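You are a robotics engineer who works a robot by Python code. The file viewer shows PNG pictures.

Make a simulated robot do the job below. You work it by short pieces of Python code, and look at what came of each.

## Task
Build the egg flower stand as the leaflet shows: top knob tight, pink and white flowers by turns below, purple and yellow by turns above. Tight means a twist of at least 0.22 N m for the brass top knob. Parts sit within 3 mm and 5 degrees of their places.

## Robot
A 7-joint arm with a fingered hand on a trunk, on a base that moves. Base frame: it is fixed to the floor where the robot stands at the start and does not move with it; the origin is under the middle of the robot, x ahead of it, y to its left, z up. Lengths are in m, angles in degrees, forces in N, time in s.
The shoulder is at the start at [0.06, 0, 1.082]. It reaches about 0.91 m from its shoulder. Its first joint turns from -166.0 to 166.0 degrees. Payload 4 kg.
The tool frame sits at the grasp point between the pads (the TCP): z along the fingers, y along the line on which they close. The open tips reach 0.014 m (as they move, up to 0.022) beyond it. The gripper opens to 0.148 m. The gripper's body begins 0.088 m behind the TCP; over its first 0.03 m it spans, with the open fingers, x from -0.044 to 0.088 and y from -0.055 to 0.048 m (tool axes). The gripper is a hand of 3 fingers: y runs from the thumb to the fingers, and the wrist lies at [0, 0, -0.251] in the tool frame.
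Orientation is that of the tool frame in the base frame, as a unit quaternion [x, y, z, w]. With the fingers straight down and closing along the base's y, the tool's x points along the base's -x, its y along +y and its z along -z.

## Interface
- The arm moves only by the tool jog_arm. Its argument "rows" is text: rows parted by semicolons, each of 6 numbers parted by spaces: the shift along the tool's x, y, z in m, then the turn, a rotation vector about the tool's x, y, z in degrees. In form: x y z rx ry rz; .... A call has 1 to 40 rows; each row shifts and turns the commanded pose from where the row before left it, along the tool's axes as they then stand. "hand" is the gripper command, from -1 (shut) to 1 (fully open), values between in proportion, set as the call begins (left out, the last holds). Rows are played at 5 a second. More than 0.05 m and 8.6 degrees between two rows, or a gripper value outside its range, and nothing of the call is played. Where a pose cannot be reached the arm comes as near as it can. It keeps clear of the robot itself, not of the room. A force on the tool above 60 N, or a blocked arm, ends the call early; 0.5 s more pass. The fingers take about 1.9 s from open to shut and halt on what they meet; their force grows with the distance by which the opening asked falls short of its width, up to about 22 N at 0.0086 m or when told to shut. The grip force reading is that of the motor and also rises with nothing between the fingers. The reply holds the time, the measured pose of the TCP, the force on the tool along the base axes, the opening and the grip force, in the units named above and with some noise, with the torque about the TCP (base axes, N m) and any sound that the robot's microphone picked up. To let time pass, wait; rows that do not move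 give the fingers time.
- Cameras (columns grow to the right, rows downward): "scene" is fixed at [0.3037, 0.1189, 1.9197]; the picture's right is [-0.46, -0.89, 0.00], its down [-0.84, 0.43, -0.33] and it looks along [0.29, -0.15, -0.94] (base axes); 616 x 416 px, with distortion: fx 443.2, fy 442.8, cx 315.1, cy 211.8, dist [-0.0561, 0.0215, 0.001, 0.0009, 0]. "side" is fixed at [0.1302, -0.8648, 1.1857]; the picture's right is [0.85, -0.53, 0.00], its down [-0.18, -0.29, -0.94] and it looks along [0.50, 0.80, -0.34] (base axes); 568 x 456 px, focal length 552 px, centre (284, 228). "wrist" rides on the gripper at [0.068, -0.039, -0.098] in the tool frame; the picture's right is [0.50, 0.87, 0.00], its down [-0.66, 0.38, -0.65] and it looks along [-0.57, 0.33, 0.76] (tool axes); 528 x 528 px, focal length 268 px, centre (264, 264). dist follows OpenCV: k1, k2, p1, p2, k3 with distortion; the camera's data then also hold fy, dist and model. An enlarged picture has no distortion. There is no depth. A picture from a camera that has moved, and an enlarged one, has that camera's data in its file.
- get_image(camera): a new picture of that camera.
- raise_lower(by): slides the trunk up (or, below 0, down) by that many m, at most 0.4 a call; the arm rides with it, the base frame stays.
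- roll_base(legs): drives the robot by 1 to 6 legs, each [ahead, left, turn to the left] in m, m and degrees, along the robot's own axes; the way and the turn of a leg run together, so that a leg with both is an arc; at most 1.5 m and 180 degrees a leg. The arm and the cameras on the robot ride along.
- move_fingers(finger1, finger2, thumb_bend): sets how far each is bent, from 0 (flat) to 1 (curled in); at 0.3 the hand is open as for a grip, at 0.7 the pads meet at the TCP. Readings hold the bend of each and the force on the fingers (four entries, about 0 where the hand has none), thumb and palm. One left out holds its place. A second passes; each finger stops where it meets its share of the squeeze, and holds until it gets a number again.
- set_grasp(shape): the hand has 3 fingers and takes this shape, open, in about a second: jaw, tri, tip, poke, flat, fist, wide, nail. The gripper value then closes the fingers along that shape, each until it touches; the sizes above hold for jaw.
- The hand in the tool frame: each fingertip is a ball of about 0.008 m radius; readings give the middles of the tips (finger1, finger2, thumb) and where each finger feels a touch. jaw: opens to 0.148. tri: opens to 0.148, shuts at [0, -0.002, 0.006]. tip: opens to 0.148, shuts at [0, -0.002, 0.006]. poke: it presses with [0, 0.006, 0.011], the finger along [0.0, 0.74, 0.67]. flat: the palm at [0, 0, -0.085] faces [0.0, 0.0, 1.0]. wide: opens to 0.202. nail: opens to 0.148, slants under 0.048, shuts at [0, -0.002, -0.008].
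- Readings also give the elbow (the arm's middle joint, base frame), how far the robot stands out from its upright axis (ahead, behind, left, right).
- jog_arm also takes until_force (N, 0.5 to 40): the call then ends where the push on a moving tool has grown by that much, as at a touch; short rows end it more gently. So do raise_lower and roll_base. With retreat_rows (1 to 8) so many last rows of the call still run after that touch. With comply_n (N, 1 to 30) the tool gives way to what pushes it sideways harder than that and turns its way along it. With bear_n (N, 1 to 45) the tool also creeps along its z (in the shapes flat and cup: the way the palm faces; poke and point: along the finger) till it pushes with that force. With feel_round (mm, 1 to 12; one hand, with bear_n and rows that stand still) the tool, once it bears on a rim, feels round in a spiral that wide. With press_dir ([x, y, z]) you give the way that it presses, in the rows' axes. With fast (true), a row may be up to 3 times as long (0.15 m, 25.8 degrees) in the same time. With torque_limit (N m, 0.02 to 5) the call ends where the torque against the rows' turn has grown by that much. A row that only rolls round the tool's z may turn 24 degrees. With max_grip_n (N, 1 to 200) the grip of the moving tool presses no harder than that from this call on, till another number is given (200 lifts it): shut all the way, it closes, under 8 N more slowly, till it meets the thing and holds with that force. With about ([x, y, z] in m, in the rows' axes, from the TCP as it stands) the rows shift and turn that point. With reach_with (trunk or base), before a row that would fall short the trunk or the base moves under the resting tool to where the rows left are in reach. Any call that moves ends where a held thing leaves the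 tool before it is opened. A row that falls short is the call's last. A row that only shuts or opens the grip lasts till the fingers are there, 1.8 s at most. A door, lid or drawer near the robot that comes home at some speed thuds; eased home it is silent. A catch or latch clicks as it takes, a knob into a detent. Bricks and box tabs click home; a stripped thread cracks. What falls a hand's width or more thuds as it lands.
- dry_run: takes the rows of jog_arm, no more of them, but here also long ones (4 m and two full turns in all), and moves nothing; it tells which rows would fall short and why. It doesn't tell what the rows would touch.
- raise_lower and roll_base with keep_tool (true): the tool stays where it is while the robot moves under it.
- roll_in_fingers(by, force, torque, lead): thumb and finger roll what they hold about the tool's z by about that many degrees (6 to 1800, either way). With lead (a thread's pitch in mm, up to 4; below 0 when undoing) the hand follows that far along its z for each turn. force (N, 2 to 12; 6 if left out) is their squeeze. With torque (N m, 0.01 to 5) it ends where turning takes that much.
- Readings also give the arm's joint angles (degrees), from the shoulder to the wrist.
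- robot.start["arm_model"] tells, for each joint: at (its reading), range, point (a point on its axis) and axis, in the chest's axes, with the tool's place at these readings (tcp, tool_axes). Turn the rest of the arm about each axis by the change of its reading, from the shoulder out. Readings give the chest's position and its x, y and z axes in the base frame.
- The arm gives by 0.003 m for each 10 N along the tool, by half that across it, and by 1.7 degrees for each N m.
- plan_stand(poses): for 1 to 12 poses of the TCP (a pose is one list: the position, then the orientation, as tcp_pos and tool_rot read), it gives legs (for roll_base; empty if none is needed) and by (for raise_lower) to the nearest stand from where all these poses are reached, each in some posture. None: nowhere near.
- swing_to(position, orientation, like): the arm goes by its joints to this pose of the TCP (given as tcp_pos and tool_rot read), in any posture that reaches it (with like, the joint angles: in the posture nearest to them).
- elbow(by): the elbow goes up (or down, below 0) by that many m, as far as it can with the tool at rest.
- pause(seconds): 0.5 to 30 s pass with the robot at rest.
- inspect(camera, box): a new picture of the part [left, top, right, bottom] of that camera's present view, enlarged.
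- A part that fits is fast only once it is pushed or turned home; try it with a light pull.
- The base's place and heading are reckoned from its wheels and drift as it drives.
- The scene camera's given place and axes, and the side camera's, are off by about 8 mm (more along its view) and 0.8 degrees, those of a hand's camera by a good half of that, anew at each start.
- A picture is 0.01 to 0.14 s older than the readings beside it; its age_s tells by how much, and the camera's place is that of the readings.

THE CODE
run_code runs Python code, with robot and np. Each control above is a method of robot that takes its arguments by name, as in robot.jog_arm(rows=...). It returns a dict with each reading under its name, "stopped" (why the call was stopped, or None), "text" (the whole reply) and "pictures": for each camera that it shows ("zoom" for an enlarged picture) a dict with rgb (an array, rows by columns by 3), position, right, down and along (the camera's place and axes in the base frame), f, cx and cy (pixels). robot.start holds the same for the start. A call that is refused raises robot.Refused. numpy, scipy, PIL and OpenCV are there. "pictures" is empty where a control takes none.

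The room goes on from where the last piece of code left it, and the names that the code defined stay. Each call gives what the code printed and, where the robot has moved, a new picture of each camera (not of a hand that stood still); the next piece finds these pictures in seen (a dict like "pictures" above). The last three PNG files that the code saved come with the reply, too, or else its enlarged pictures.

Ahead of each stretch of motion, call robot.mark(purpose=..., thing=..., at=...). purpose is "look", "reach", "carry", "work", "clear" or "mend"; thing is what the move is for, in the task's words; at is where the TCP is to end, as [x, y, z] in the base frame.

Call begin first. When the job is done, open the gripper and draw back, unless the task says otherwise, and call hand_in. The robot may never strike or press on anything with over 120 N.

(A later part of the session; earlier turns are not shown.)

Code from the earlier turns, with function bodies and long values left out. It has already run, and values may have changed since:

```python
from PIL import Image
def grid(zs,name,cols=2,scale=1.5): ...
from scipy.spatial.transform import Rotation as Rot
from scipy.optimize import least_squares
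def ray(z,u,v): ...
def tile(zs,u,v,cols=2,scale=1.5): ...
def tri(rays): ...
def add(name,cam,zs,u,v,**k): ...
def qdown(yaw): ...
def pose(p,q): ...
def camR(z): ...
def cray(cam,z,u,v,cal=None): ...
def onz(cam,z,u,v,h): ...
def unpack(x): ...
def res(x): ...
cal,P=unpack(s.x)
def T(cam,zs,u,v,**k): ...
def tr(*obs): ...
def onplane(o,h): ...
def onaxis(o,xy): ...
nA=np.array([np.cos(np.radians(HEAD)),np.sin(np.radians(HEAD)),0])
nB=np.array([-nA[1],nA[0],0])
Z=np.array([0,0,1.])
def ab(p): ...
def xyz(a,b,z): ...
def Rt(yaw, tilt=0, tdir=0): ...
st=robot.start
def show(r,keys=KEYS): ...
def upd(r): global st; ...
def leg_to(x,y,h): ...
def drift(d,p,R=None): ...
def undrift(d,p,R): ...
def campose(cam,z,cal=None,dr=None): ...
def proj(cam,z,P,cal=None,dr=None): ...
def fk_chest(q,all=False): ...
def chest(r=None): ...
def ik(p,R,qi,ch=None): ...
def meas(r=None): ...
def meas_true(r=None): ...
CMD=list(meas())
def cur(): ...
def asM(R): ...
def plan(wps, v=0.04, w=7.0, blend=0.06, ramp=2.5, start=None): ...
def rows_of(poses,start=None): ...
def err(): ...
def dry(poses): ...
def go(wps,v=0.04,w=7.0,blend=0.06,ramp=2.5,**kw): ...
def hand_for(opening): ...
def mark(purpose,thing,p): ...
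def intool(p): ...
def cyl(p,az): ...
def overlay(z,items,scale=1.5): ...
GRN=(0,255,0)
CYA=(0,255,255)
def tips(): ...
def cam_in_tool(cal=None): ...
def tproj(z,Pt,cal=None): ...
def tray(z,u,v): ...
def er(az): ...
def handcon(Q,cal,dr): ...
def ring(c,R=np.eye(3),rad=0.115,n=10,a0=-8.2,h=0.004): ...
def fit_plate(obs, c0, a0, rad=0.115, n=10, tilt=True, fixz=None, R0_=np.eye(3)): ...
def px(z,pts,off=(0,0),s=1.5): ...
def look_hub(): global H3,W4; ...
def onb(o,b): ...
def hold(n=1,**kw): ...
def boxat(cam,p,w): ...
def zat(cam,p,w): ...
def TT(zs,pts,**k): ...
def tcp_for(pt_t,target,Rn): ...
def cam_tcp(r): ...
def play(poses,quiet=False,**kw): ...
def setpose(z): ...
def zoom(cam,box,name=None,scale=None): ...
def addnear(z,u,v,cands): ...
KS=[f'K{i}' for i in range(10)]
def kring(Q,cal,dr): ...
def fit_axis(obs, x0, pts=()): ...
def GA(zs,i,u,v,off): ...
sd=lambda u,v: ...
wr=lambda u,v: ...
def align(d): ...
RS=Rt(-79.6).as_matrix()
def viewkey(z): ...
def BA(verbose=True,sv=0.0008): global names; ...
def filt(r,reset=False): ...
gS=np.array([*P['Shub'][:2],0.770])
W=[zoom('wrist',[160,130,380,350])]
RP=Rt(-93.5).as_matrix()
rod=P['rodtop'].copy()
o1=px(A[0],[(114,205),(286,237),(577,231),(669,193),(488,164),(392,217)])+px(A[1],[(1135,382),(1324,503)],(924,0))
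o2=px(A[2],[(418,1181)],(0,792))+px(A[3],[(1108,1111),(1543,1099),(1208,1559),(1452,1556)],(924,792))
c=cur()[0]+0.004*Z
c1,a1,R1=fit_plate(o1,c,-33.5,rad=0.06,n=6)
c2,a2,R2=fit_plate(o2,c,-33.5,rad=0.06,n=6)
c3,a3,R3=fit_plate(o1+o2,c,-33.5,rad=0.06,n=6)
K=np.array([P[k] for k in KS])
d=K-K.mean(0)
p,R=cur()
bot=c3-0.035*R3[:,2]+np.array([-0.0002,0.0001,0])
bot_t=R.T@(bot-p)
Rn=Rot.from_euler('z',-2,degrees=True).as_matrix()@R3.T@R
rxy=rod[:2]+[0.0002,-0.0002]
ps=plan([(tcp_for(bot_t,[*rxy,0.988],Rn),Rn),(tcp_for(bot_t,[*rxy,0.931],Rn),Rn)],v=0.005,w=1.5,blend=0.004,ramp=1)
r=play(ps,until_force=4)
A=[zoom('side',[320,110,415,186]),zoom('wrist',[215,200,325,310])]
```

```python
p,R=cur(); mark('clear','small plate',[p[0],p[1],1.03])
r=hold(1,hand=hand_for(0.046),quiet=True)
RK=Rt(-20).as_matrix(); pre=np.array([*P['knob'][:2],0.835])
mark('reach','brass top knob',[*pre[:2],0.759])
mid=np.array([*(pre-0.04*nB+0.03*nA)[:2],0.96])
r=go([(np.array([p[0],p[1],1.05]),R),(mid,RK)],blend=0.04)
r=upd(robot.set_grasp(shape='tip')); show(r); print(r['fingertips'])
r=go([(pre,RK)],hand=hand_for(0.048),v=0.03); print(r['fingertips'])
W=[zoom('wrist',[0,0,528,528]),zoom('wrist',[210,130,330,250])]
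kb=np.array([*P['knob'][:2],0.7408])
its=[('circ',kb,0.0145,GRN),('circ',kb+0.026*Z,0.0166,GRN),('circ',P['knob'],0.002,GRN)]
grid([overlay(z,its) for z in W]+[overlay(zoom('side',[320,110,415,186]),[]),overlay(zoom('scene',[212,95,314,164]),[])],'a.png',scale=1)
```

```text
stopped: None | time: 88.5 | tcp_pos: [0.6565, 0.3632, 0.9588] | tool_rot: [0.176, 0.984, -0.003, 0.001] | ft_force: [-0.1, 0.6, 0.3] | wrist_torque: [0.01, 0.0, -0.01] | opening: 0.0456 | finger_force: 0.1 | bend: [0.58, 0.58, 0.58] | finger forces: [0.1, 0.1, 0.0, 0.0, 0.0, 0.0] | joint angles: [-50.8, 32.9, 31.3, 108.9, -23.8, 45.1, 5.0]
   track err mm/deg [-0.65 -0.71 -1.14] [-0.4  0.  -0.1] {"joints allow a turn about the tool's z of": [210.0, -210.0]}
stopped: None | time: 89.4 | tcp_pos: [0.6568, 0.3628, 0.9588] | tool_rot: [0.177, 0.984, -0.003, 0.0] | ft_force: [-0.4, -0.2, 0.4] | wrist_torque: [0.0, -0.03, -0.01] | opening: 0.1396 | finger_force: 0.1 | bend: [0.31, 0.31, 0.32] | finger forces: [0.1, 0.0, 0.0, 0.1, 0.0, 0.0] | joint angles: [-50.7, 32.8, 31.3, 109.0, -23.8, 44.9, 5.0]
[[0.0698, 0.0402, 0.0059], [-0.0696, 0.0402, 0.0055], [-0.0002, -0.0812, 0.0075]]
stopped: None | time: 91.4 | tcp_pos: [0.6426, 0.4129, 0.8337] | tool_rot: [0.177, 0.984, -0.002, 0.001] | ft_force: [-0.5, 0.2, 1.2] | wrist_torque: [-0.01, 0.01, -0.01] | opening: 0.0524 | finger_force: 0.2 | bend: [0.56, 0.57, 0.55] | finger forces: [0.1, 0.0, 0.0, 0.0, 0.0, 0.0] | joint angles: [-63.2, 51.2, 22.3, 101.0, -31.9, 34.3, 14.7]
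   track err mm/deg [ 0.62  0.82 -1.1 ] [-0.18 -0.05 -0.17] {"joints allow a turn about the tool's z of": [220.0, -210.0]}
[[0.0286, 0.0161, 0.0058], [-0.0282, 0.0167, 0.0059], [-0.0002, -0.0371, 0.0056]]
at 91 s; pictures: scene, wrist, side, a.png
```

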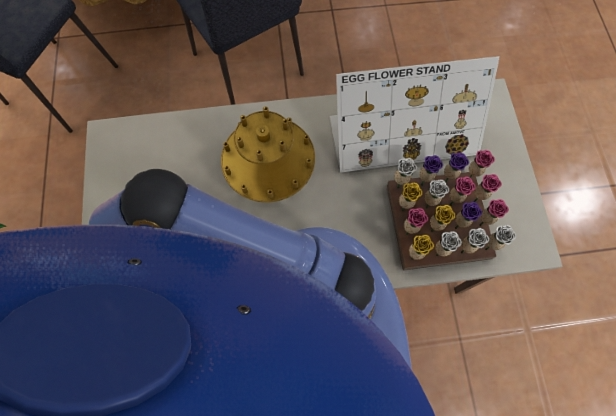

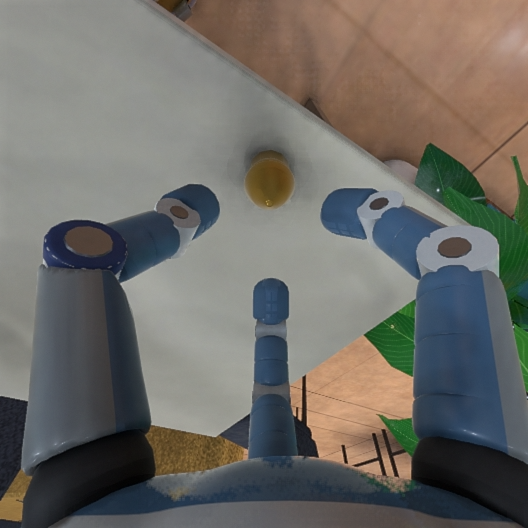

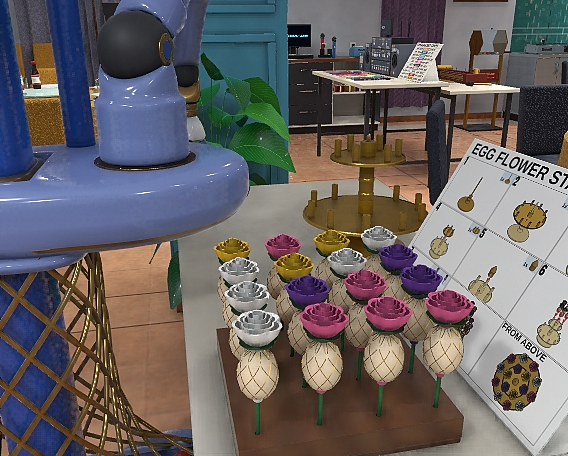

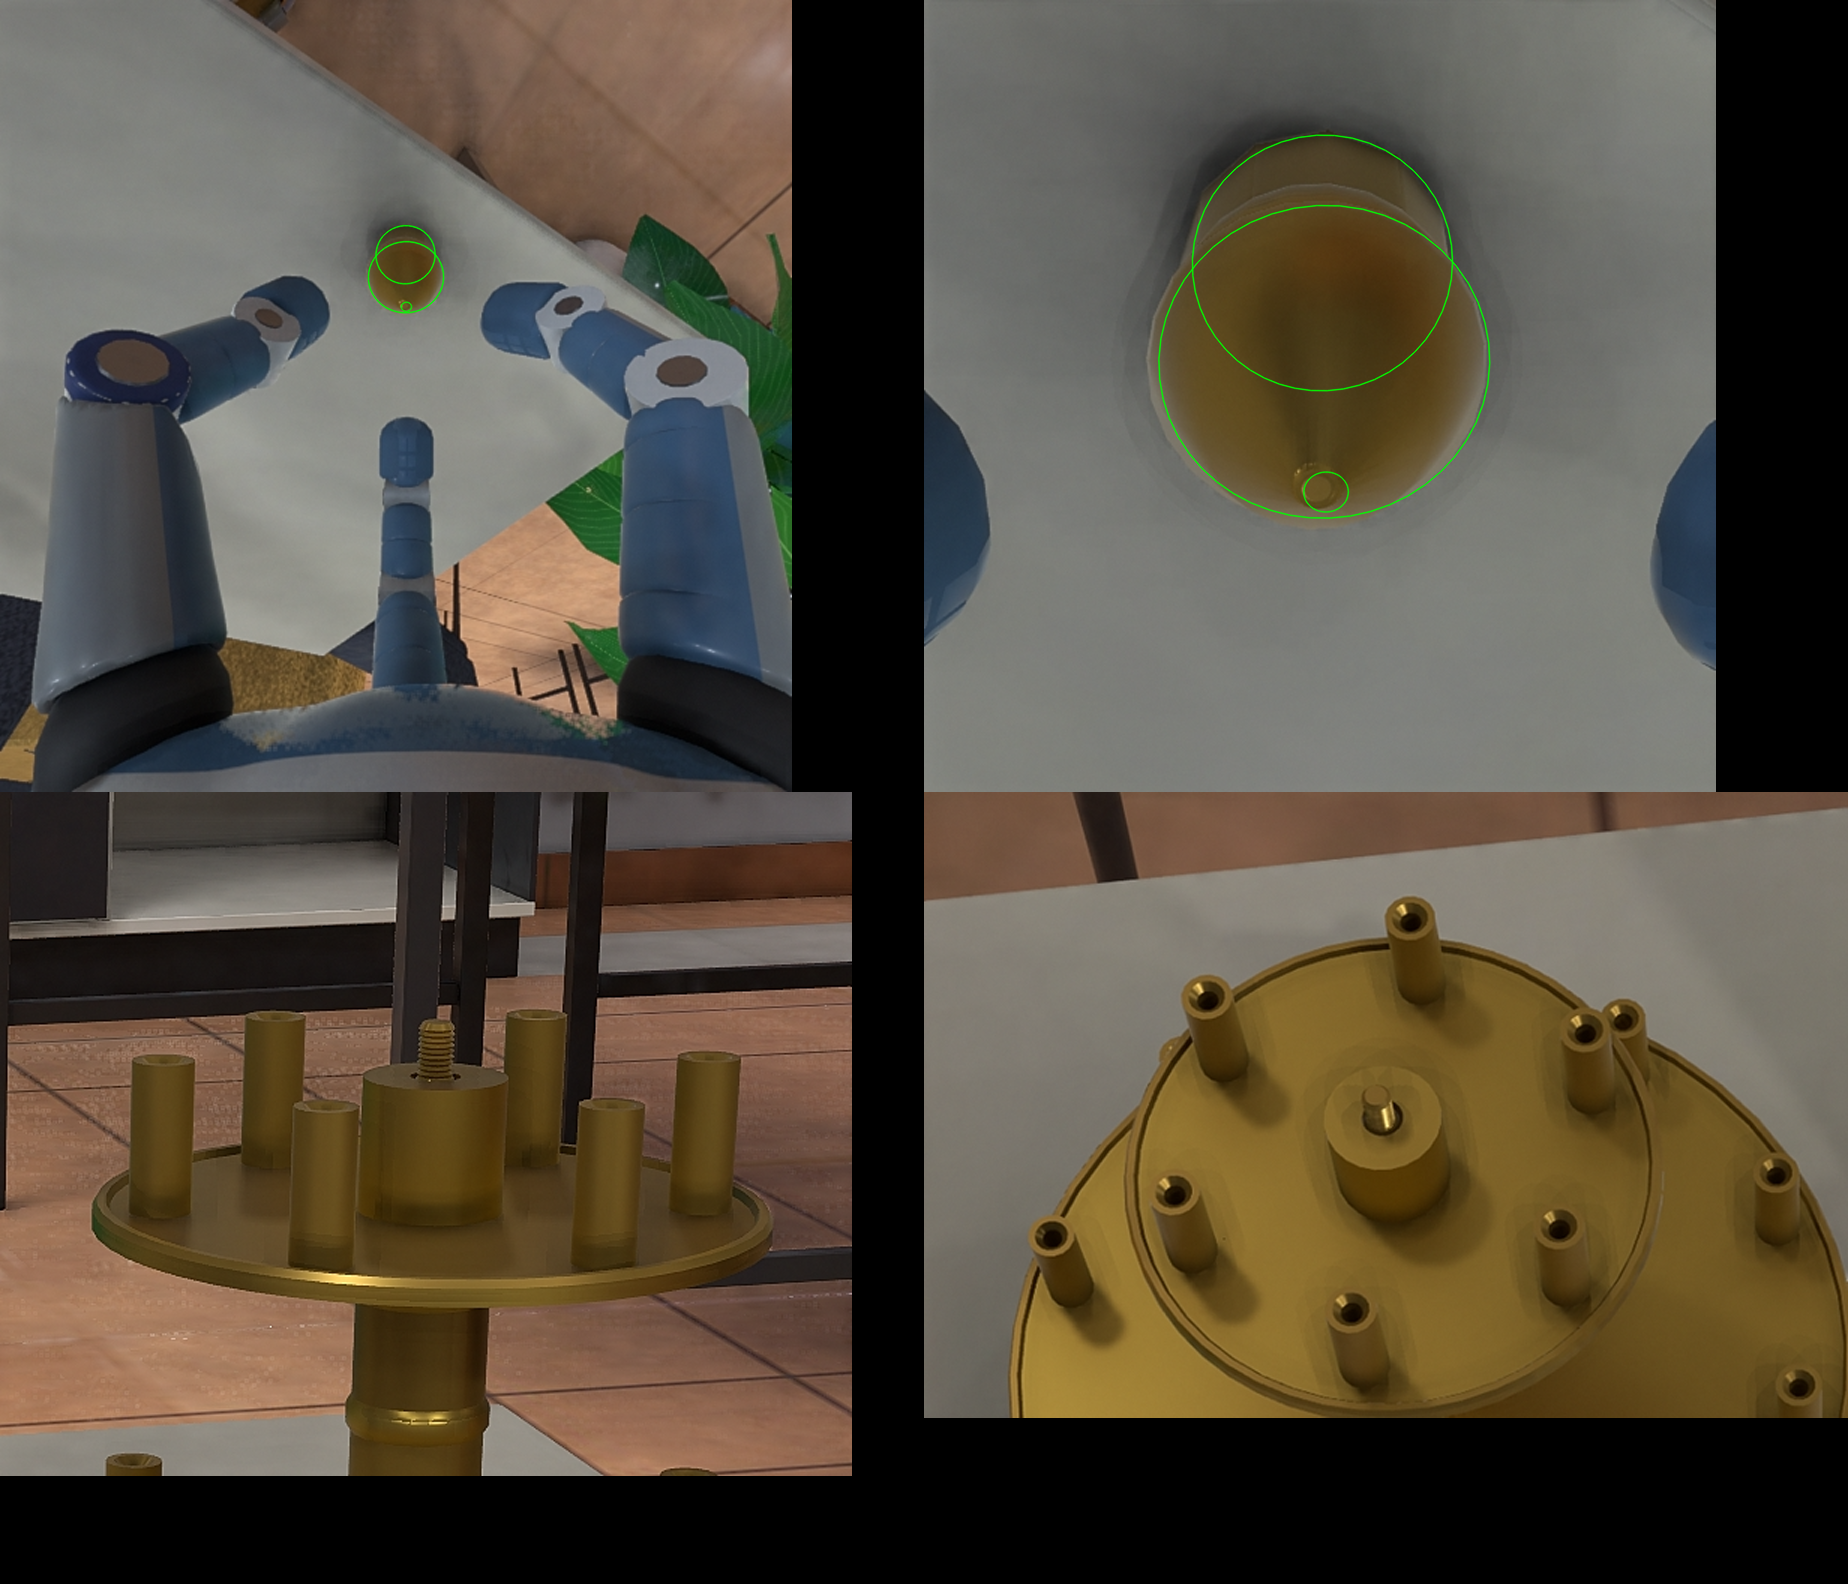

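```python
q=onplane(GA(W,1,1319,489,(924,0)),0.7912); print(q-P['knob'])
gK=np.array([q[0],q[1],0.7598])
r=go([(gK+0.015*Z,RK)],v=0.018,ramp=1.5,quiet=True)
r=go([(gK,RK)],v=0.005,ramp=1,until_force=3)
r=hold(2,hand=-1,max_grip_n=10); print(r['fingertips'],r.get('touch'))
Wk=[zoom('wrist',[190,150,350,310])]
its=[('circ',kb,0.0145,GRN),('circ',kb+0.026*Z,0.0166,GRN),('circ',q,0.002,GRN)]
grid([overlay(z,its) for z in Wk],'a.png',cols=1,scale=1)
```

```text
[-0.     -0.0007 -0.0004]
stopped: None | time: 94.2 | tcp_pos: [0.6413, 0.4114, 0.7609] | tool_rot: [0.177, 0.984, -0.002, 0.001] | ft_force: [-0.2, -1.0, -0.3] | wrist_torque: [0.0, 0.03, -0.03] | opening: 0.0489 | finger_force: 0.0 | bend: [0.57, 0.58, 0.57] | finger forces: [0.0, 0.0, 0.0, 0.0, 0.1, 0.1] | joint angles: [-66.8, 60.9, 17.4, 97.2, -34.9, 27.4, 17.1]
   track err mm/deg [-0.64 -0.05 -0.09] [-0.17 -0.02 -0.17] {"joints allow a turn about the tool's z of": [220.0, -210.0]}
stopped: None | time: 95.9 | tcp_pos: [0.6414, 0.4113, 0.7606] | tool_rot: [0.177, 0.984, -0.002, 0.001] | ft_force: [0.8, 0.2, 0.8] | wrist_torque: [-0.04, 0.04, 0.04] | opening: 0.0276 | finger_force: 9.9 | bend: [0.64, 0.64, 0.62] | finger forces: [7.6, 7.6, 0.0, 0.0, 8.1, 0.1] | joint angles: [-66.8, 60.9, 17.4, 97.2, -34.9, 27.4, 17.1]
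   track err mm/deg [-0.05 -0.16 -0.31] [-0.08 -0.02 -0.09] {'mean force': [0.05, -0.37, 0.23], "joints allow a turn about the tool's z of": [220.0, -210.0]}
[[0.0169, 0.0099, 0.0051], [-0.017, 0.0096, 0.0051], [-0.0003, -0.0211, 0.0055]] [[0.0116, 0.0074, 0.0033], [-0.0121, 0.0071, 0.0044], [0.0014, -0.0167, 0.0045]]
at 96 s; pictures: scene, wrist, side, a.png
```

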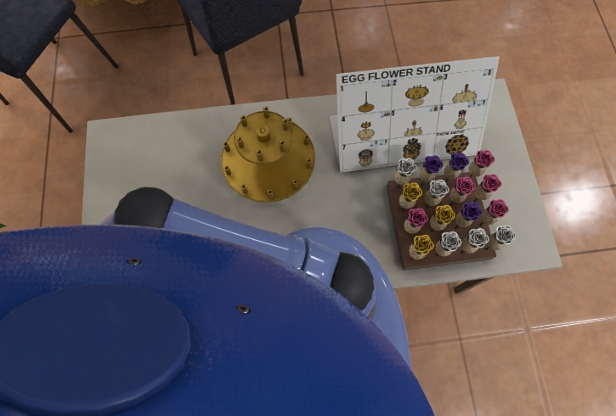

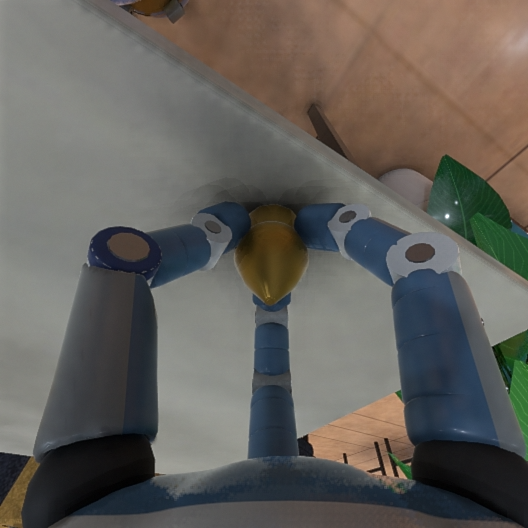

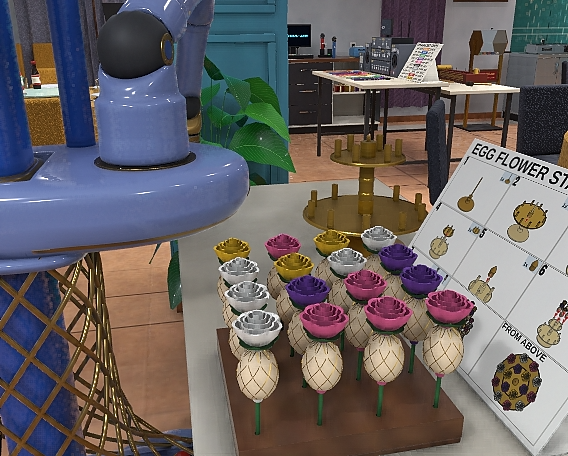

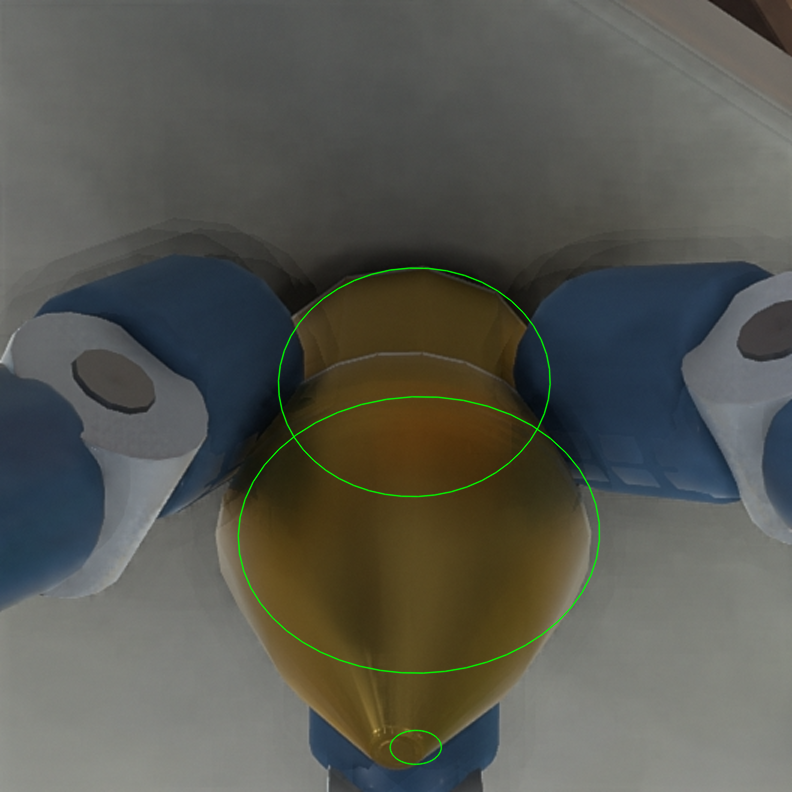

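```python
RP=Rt(20).as_matrix()
mark('carry','brass top knob',[*rod[:2],1.0])
d=(gK-rod); d[2]=0; d/=np.linalg.norm(d)
ps=plan([(gK+0.12*Z,RK),(np.array([*(rod+0.19*d)[:2],1.04]),Rt(5)),(np.array([*rod[:2],1.04]),RP),(np.array([*rod[:2],1.011]),RP)],v=0.038,blend=[0.07,0.07,0.025],ramp=3)
r=play(ps)
A=[zoom('side',[325,95,420,171]),zoom('scene',[212,85,314,154]),zoom('wrist',[190,150,350,310]),zoom('wrist',[100,0,440,340])]
grid(A,'a.png')
```

```text
stopped: None | time: 100.6 | tcp_pos: [0.8467, -0.0261, 1.0071] | tool_rot: [-0.173, 0.985, 0.006, -0.002] | ft_force: [0.6, 0.2, -2.6] | wrist_torque: [0.02, 0.05, -0.01] | opening: 0.027 | finger_force: 10.6 | bend: [0.63, 0.65, 0.63] | finger forces: [10.6, 7.7, 0.0, 0.0, 5.8, 0.0] | joint angles: [14.7, 30.4, 39.5, 105.3, -23.1, 53.0, -95.1]
   track err mm/deg [ 2.49 -0.8  -4.34] [0.55 0.33 0.06] {"joints allow a turn about the tool's z of": [340.0, -110.0]}
at 101 s; pictures: scene, wrist, side, a.png
```

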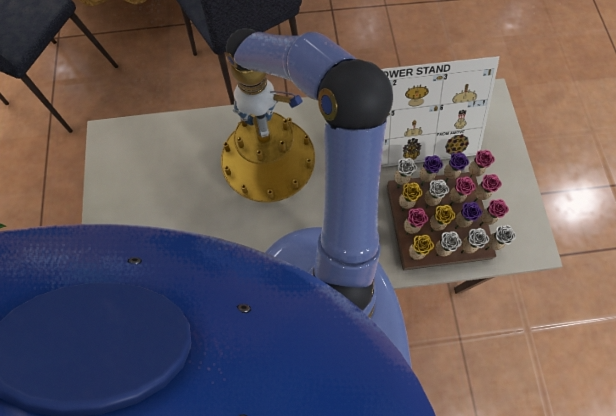

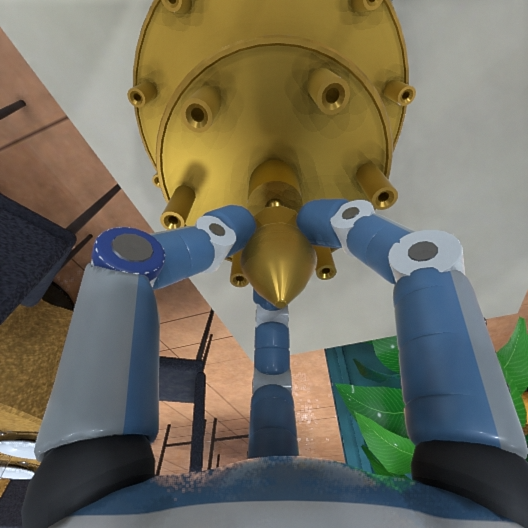

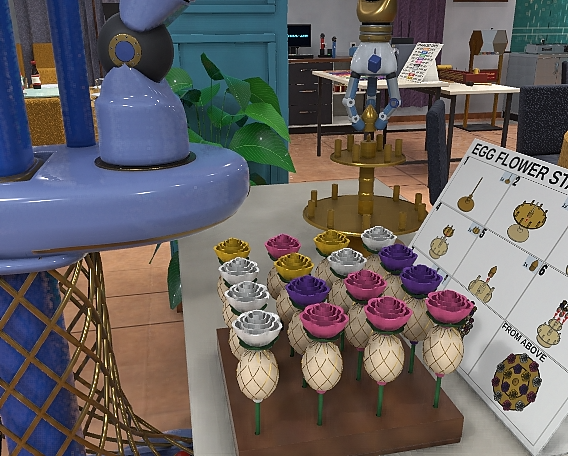

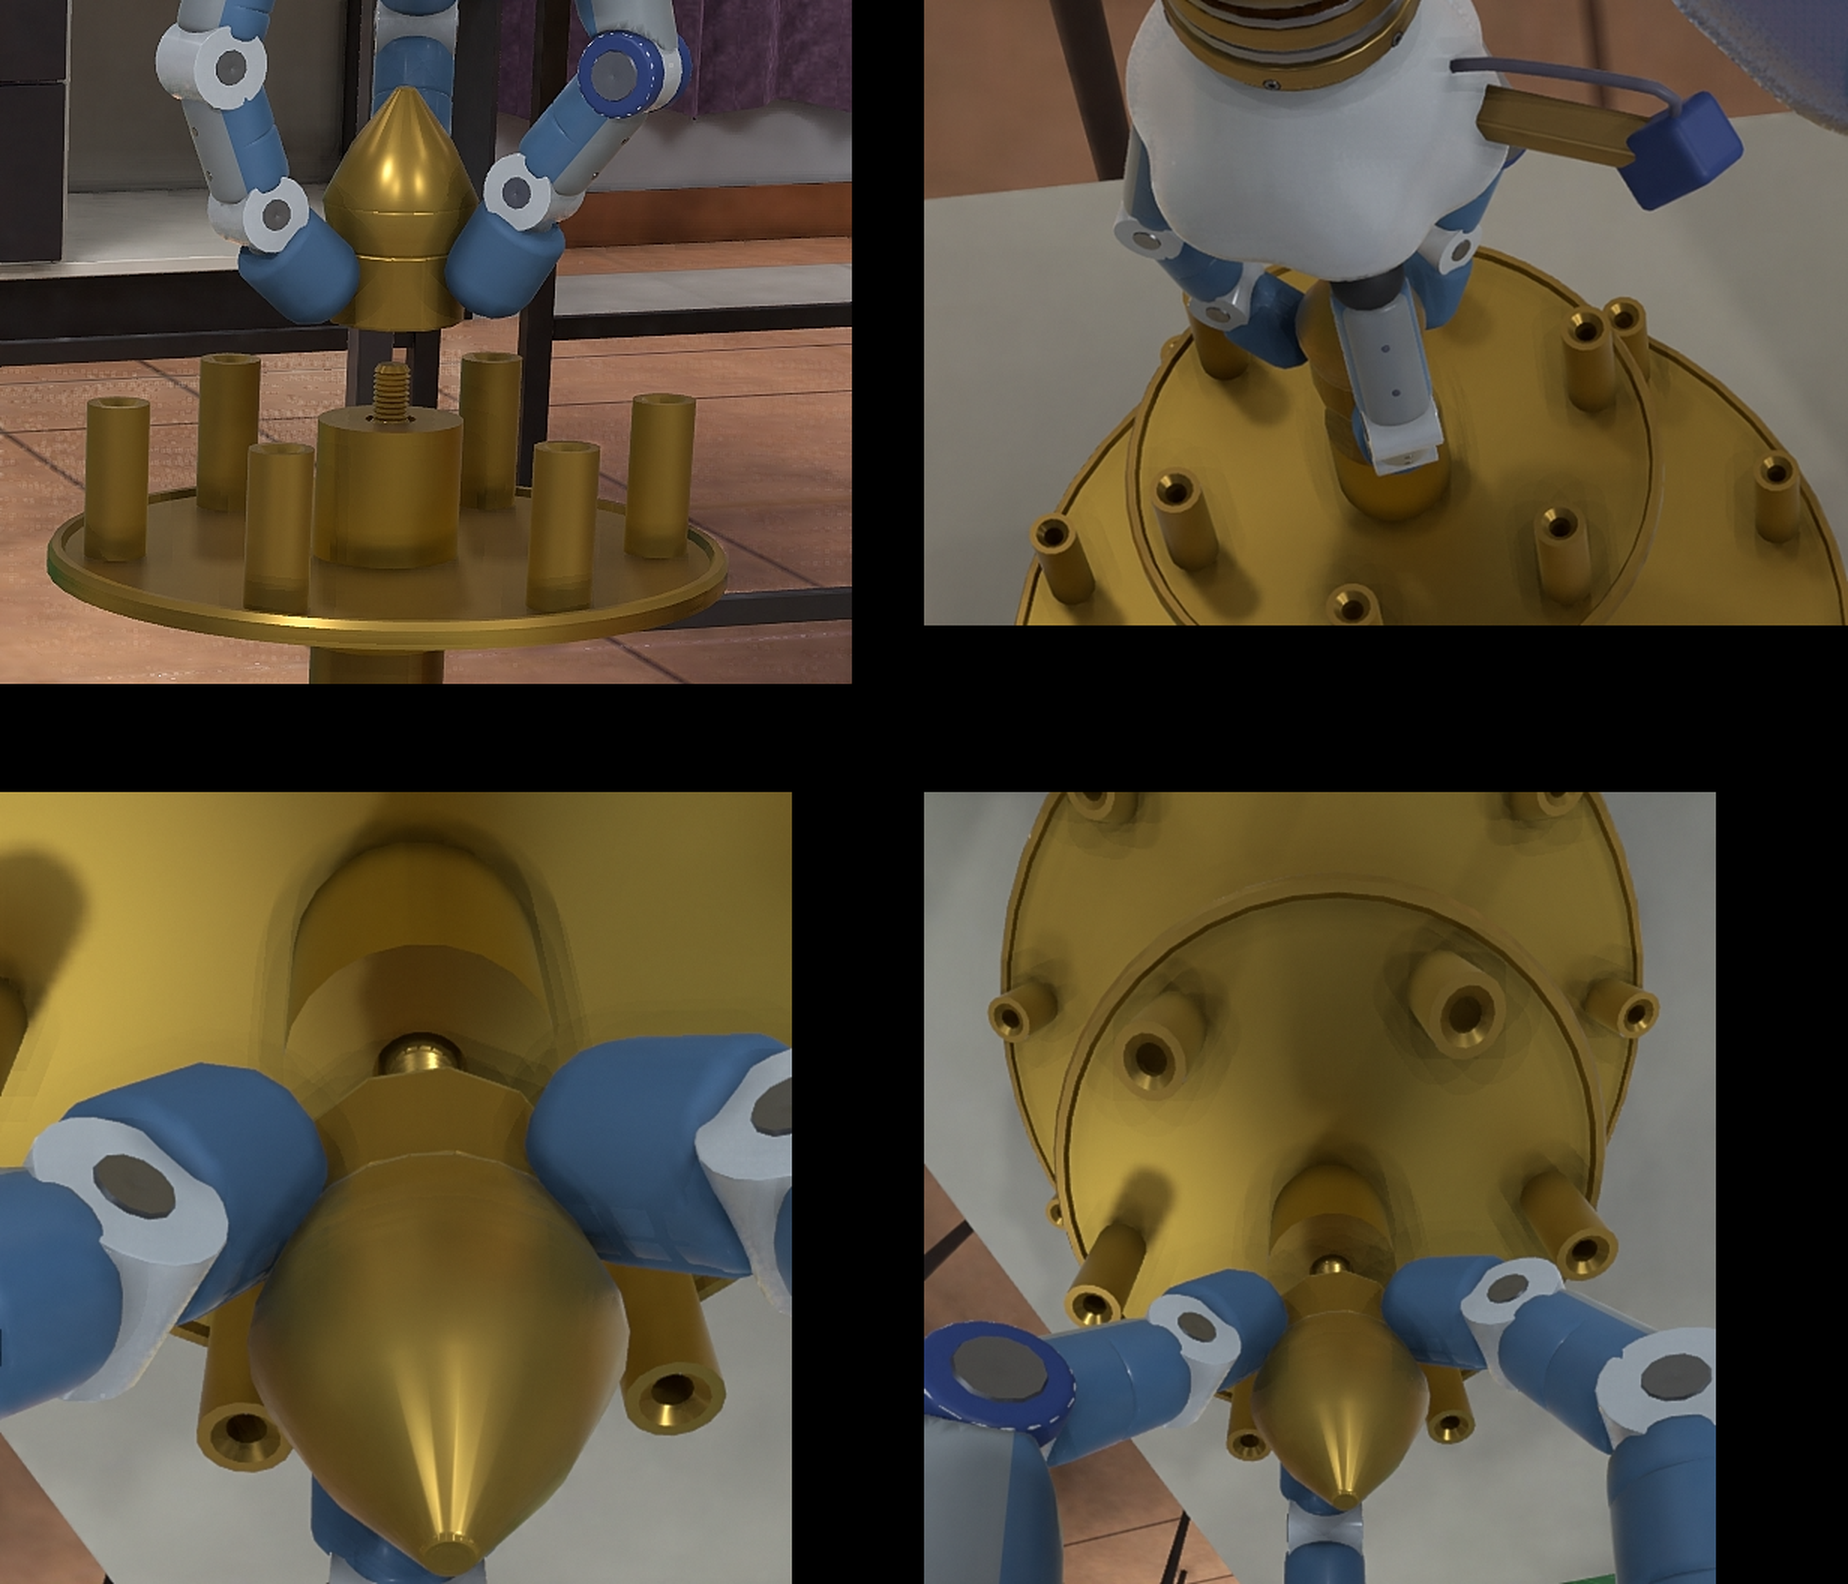

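```python
sd=lambda u,v:GA(A,0,u,v,(0,0)); wr=lambda u,v:GA(A,2,u,v,(0,792))
print('tip',tr(sd(405,89),wr(452,1553)), 'bottom z',onaxis(sd(397.5,323),rod),'thread',onaxis(sd(392,365),rod))
# upper sockets as the wrist sees them: the offset of this view
ow=px(A[3],[(1155,1062),(1469,1016),(1094,1307),(1587,1253)],(924,792))+px(A[2],[(245,1436),(676,1396)],(0,792))
of=px(A[0],[(119,401),(281,448),(567,446),(664,398),(492,356),(231,358)])+px(A[1],[(1176,490),(1350,607),(1559,524),(1585,327)],(924,0))
cU,aU,_=fit_plate(of,np.array([*rod[:2],0.9705]),-33.5,rad=0.06,n=6,tilt=False)
cW,aW,_=fit_plate(ow,cU,-33.5,rad=0.06,n=6,tilt=False); print('wrist view offset',(cW-cU)*1000)
A[2]['position']=A[2]['position']-(cW-cU)
cb,db=fit_axis([sd(405,89),sd(401,207),sd(397.5,323),wr(452,1553),wr(439,1335)],np.array([*rod[:2],0.9895]),pts=[(wr(452,1553),1.0405)])
print((cb-rod)*1000,np.degrees(db[:2]))
its=[('circ',cb,0.0148,GRN,),('circ',cb+0.0255*db,0.017,db,GRN),('circ',cb+0.051*db,0.002,db,GRN),('circ',cU,0.0055,CYA),('circ',cU,0.016,CYA)]
grid([overlay(A[0],its),overlay(A[2],its)],'a.png',scale=1)
print('tcp',cur()[0], 'tool z',cur()[1][:,2])
```

```text
tip (array([ 0.8461, -0.0248,  1.0409]), [np.float64(0.0005348568527259557), np.float64(0.0005348568527261426)]) bottom z (np.float64(0.9903918475544768), np.float64(0.0008446227719397059)) thread (np.float64(0.9811290771160881), np.float64(4.685191177128216e-05))
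centre [ 0.8458 -0.0261  0.9695] angle -32.76 tilt xy [0. 0.] res [ 0.4  0.3  0.7 -0.5  0.1 -0.4  0.3 -0.2  0.2 -0.   0.4 -0.2 -0.5  0.4  1.1  0.7 -0.3  0.8 -0.3  2. ] [4, 5, 6, 1, 2, 3, 3, 4, 5, 6]
centre [ 0.8446 -0.0264  0.9701] angle -32.87 tilt xy [0. 0.] res [-2.  -0.9 -0.4  0.3  0.3 -0.1  0.4  0.8  1.3 -1.2 -0.2  0.9] [6, 5, 1, 4, 2, 3]
wrist view offset [-1.1592 -0.2773  0.5765]
res [ 0.23  0.09  0.05 -0.12 -0.19 -0.04  0.09  0.12  0.19]
[-1.8461 -3.3964  8.1133] [3.395  5.2828]
tcp [ 0.8476 -0.0263  1.0077] tool z [-0.0029  0.0048 -1.    ]
at 101 s; pictures: a.png
```

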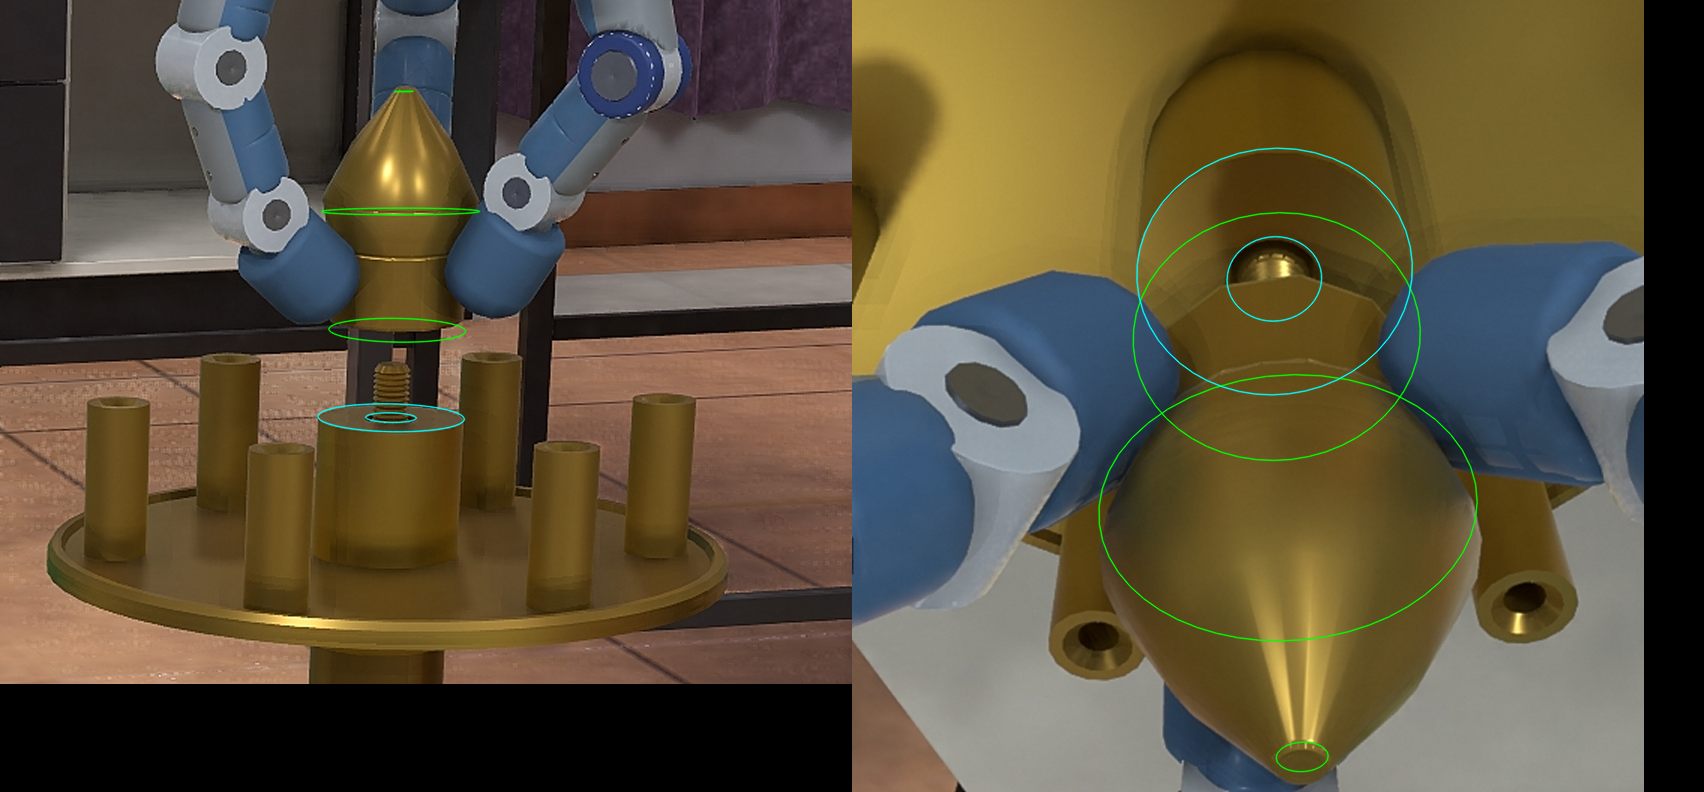

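```python
def fit_knob(lat,edges,tipobs,z0):
    def f(x):
        c=np.array([x[0],x[1],x[4]]); d=np.array([x[2],x[3],1]); d/=np.linalg.norm(d); r=[]
        for ob in lat: o,e=cray(*ob); n=np.cross(d,e); r.append((c-o)@n/np.linalg.norm(n)*1000)
        for ob,h,rad in edges:
            o,e=cray(*ob); cc=c+d*h; q=o+e*((cc-o)@d)/(e@d); r.append((np.linalg.norm(q-cc)-rad)*1000)
        for ob in tipobs: o,e=cray(*ob); r+=list(np.cross(c+0.0505*d-o,e)*1000)
        return np.array(r)
    s=least_squares(f,[*rod[:2],0,0,z0],x_scale=1e-3); x=s.x; print(s.fun.round(2)); d=np.array([x[2],x[3],1])
    return np.array([x[0],x[1],x[4]]),d/np.linalg.norm(d)
w2=lambda u,v:GA(A,2,u,v,(852,0))
cb,db=fit_knob([sd(401,207),sd(397.5,323),wr(439,1335)],[(w2(1278,277),0,0.0150),(w2(1215,296),0,0.0146),(w2(1345,289),0,0.0150),(w2(1290,361),0.015,0.0145)],[sd(405,88),wr(452,1553)],0.99)
print((cb-rod)*1000,np.degrees(db[:2]))
its=[('circ',cb,0.0148,db,GRN),('circ',cb+0.015*db,0.0145,db,GRN),('circ',cb+0.0245*db,0.0172,db,GRN),('circ',cb+0.0505*db,0.002,db,GRN)]
grid([overlay(A[0],its),overlay(A[2],its),overlay(A[1],its)],'a.png',scale=1)
```

```text
[ 0.18  0.24 -0.43  0.03 -0.12  0.16 -0.16 -0.04  0.   -0.21 -0.01  0.07  0.06]
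[2.4423 1.9104 9.1687] [-1.7558 -1.0655]
at 101 s; pictures: a.png
```

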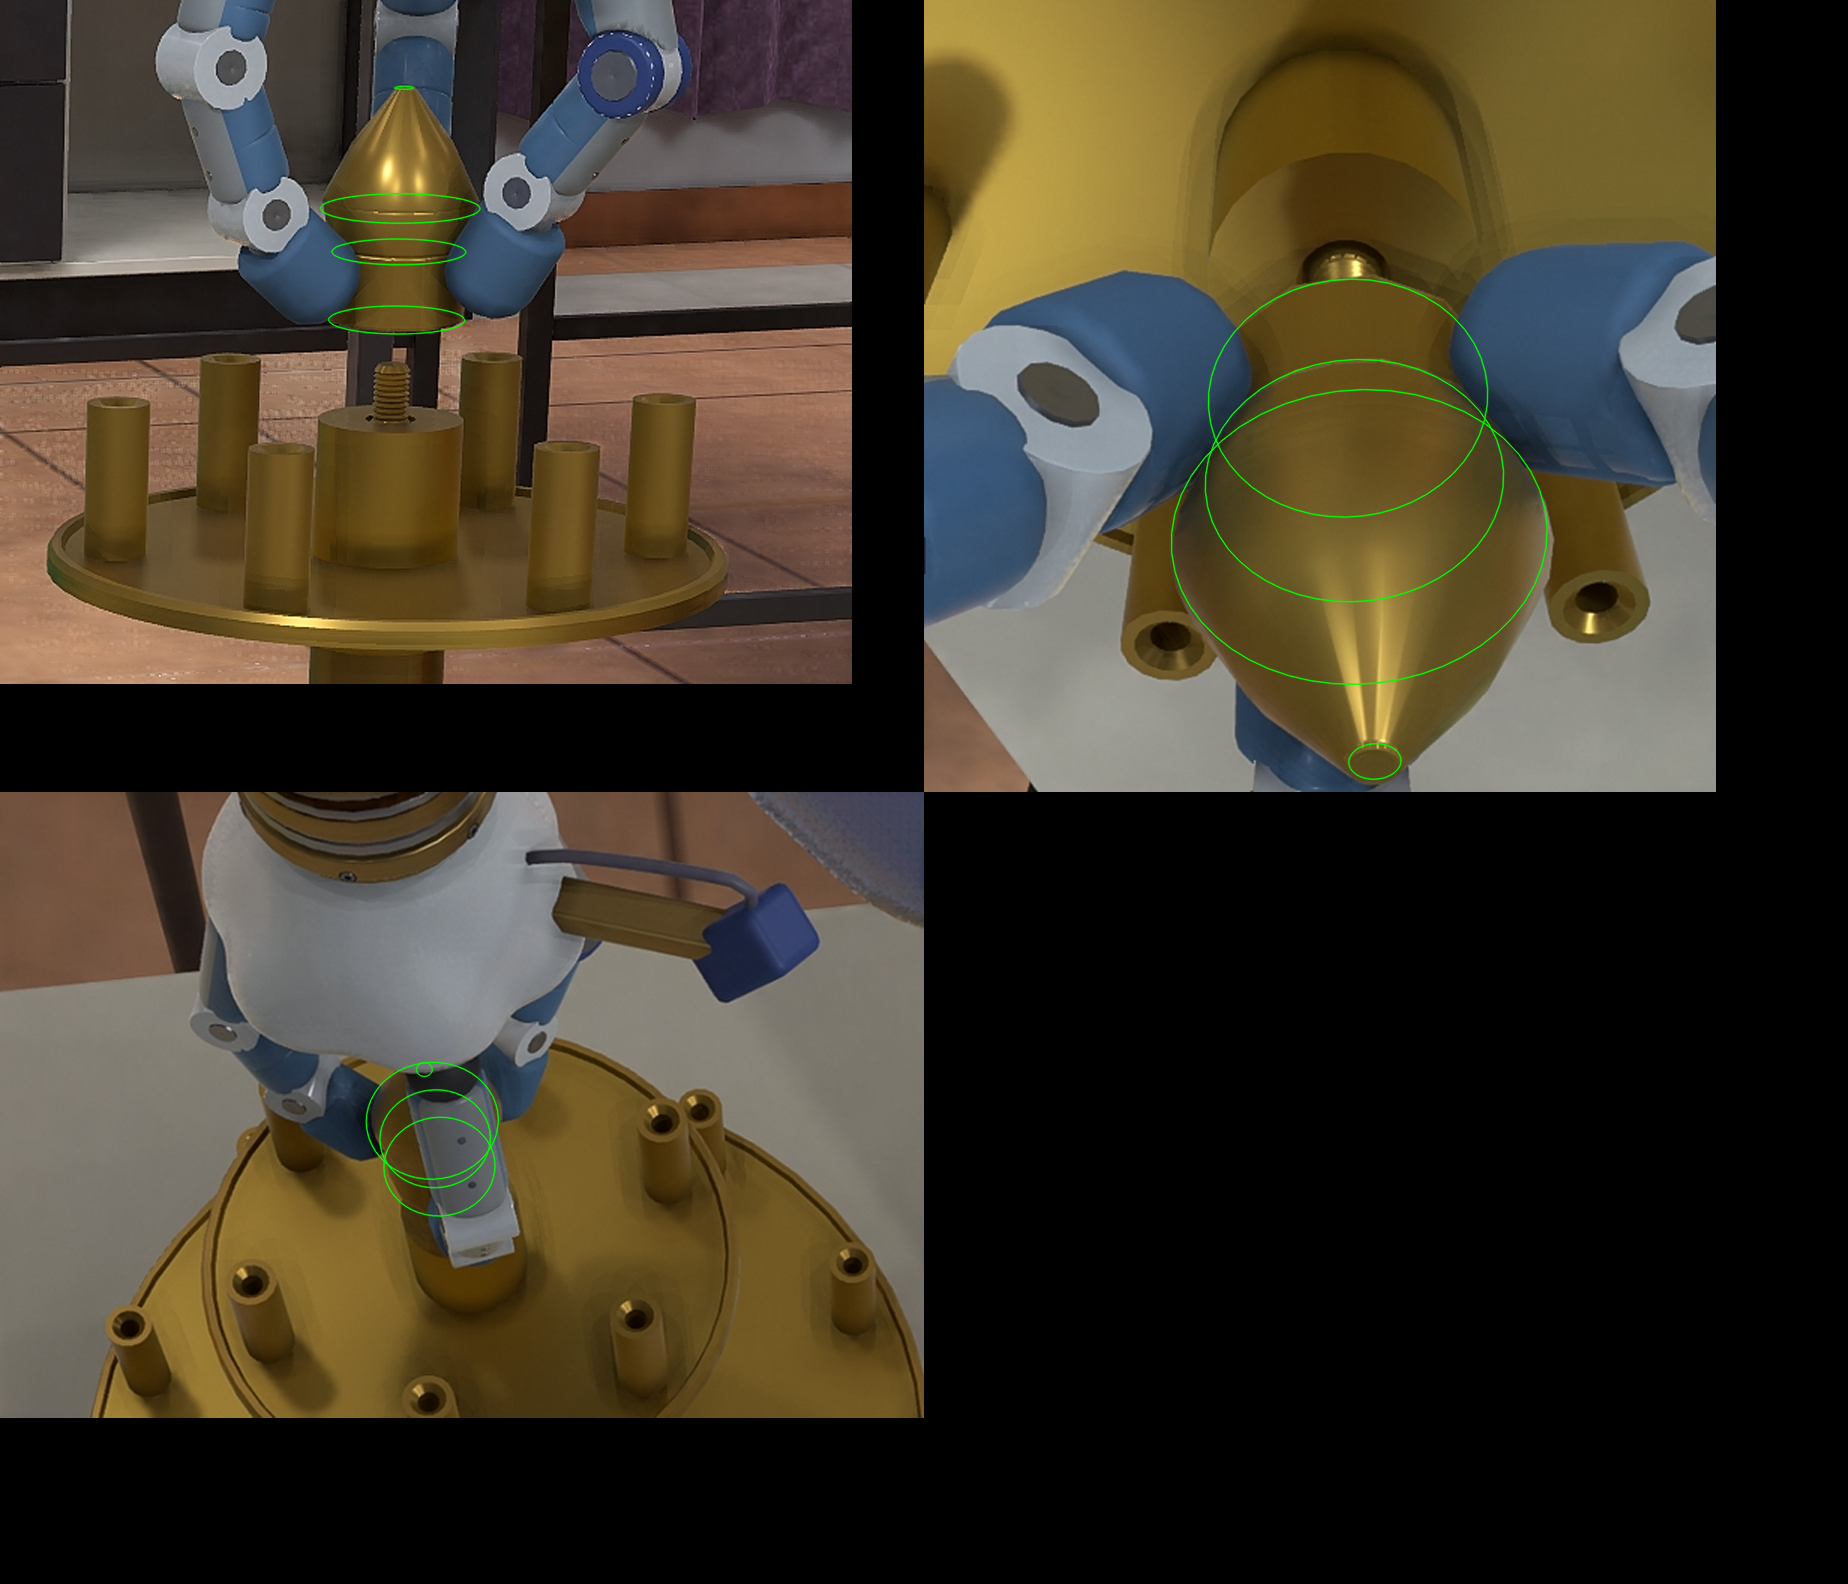

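```python
a=Image.fromarray(A[0]['rgb']).crop((200,50,335,300)).resize((135*5,250*5),Image.BICUBIC)
b=Image.fromarray(A[1]['rgb']).crop((225,170,360,420)).resize((135*5,250*5),Image.BICUBIC)
im=np.hstack([np.array(a),np.array(b)]).astype(float); im=np.clip((im/255)**0.8*300,0,255).astype(np.uint8); Image.fromarray(im).save('a.png')
```

```text
at 101 s; pictures: a.png
```

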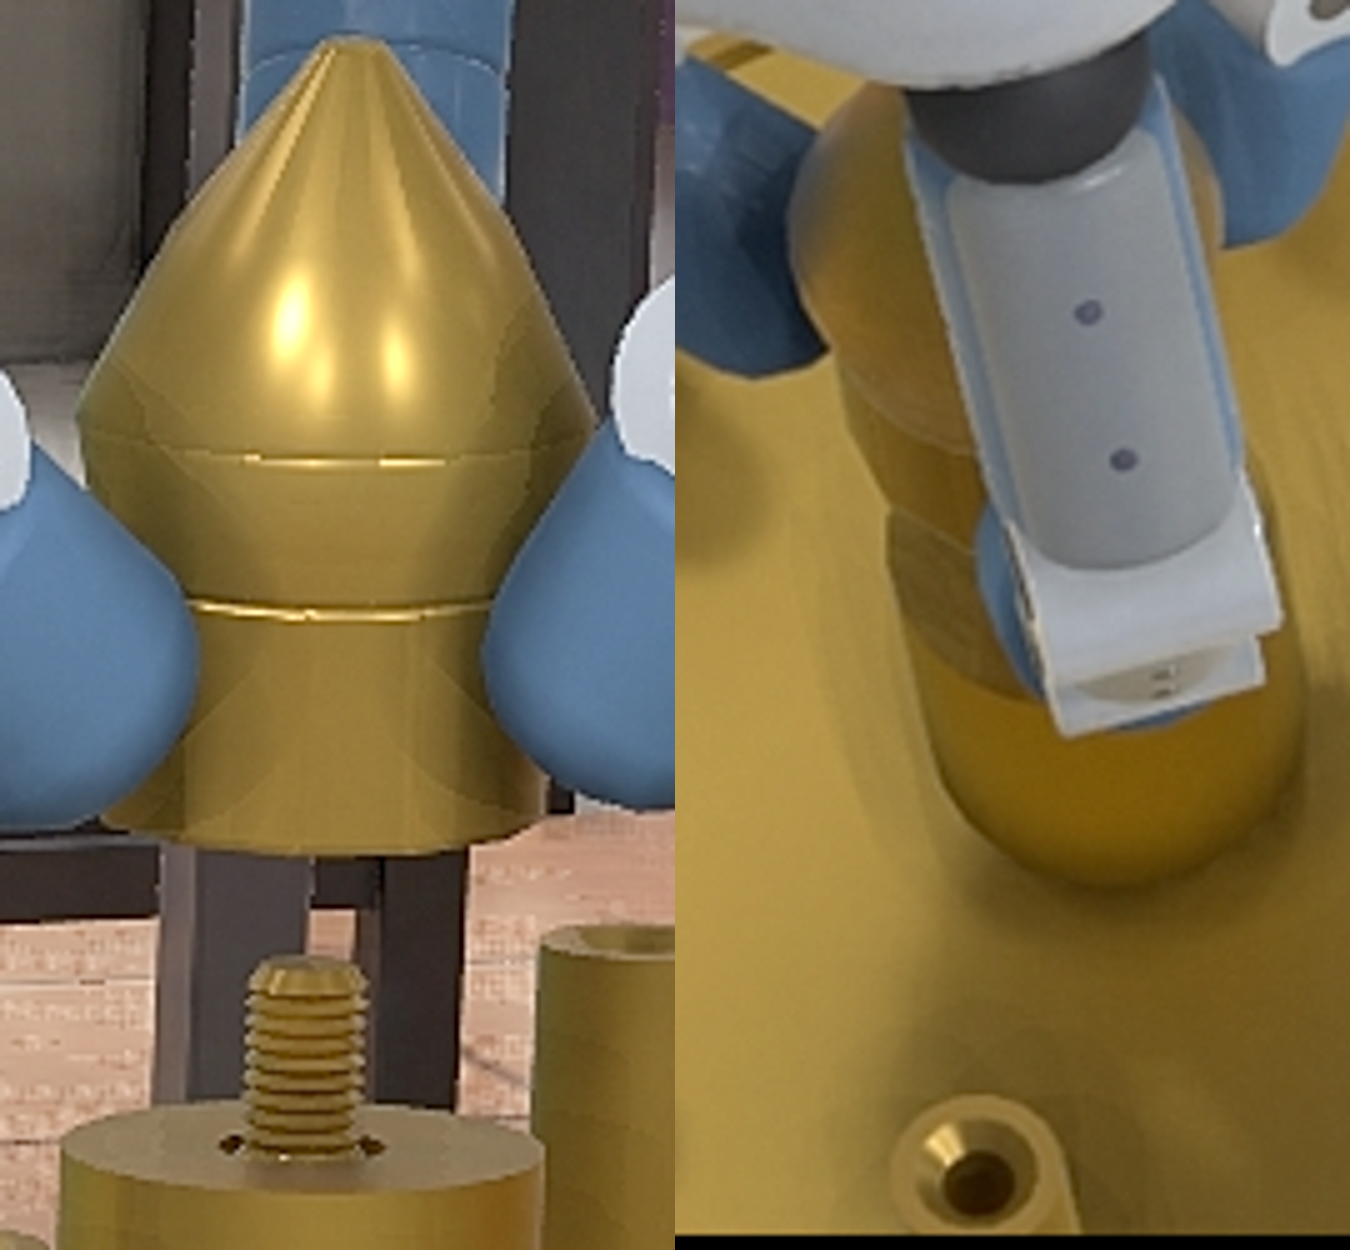

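```python
s5=lambda u,v:('side',A[0],200+u/5,50+v/5); c5=lambda u,v:('scene',A[1],225+(u-675)/5,170+v/5)
cb,db=fit_knob([s5(337.5,420),s5(323,815),wr(439,1335),c5(1005,230),c5(1005,230)],[(w2(1278,277),0,0.0150),(w2(1215,296),0,0.0146),(w2(1345,289),0,0.0150),(s5(330,857),0,0.0147)][:3],[s5(352,40),wr(452,1553)],0.99)
print((cb-rod)*1000,np.degrees(db[:2]))
print('widest centre',tr(s5(337.5,420),c5(1005,228))[0]-rod)
p,R=cur(); print('in tool',R.T@(cb-p),np.degrees((R.T@db)[:2]))
```

```text
[ 0.13  0.14 -0.37  0.22  0.22 -0.1  -0.19  0.02 -0.35  0.27 -0.16  0.38 -0.2   0.07]
[ 2.1011  1.6112 10.0753] [-2.5008 -2.3361]
widest centre [0.0012 0.0003 0.0355]
in tool [-0.001   0.0019  0.0163] [ 3.2085 -1.0226]
at 101 s; pictures: none, as the robot has not moved
```

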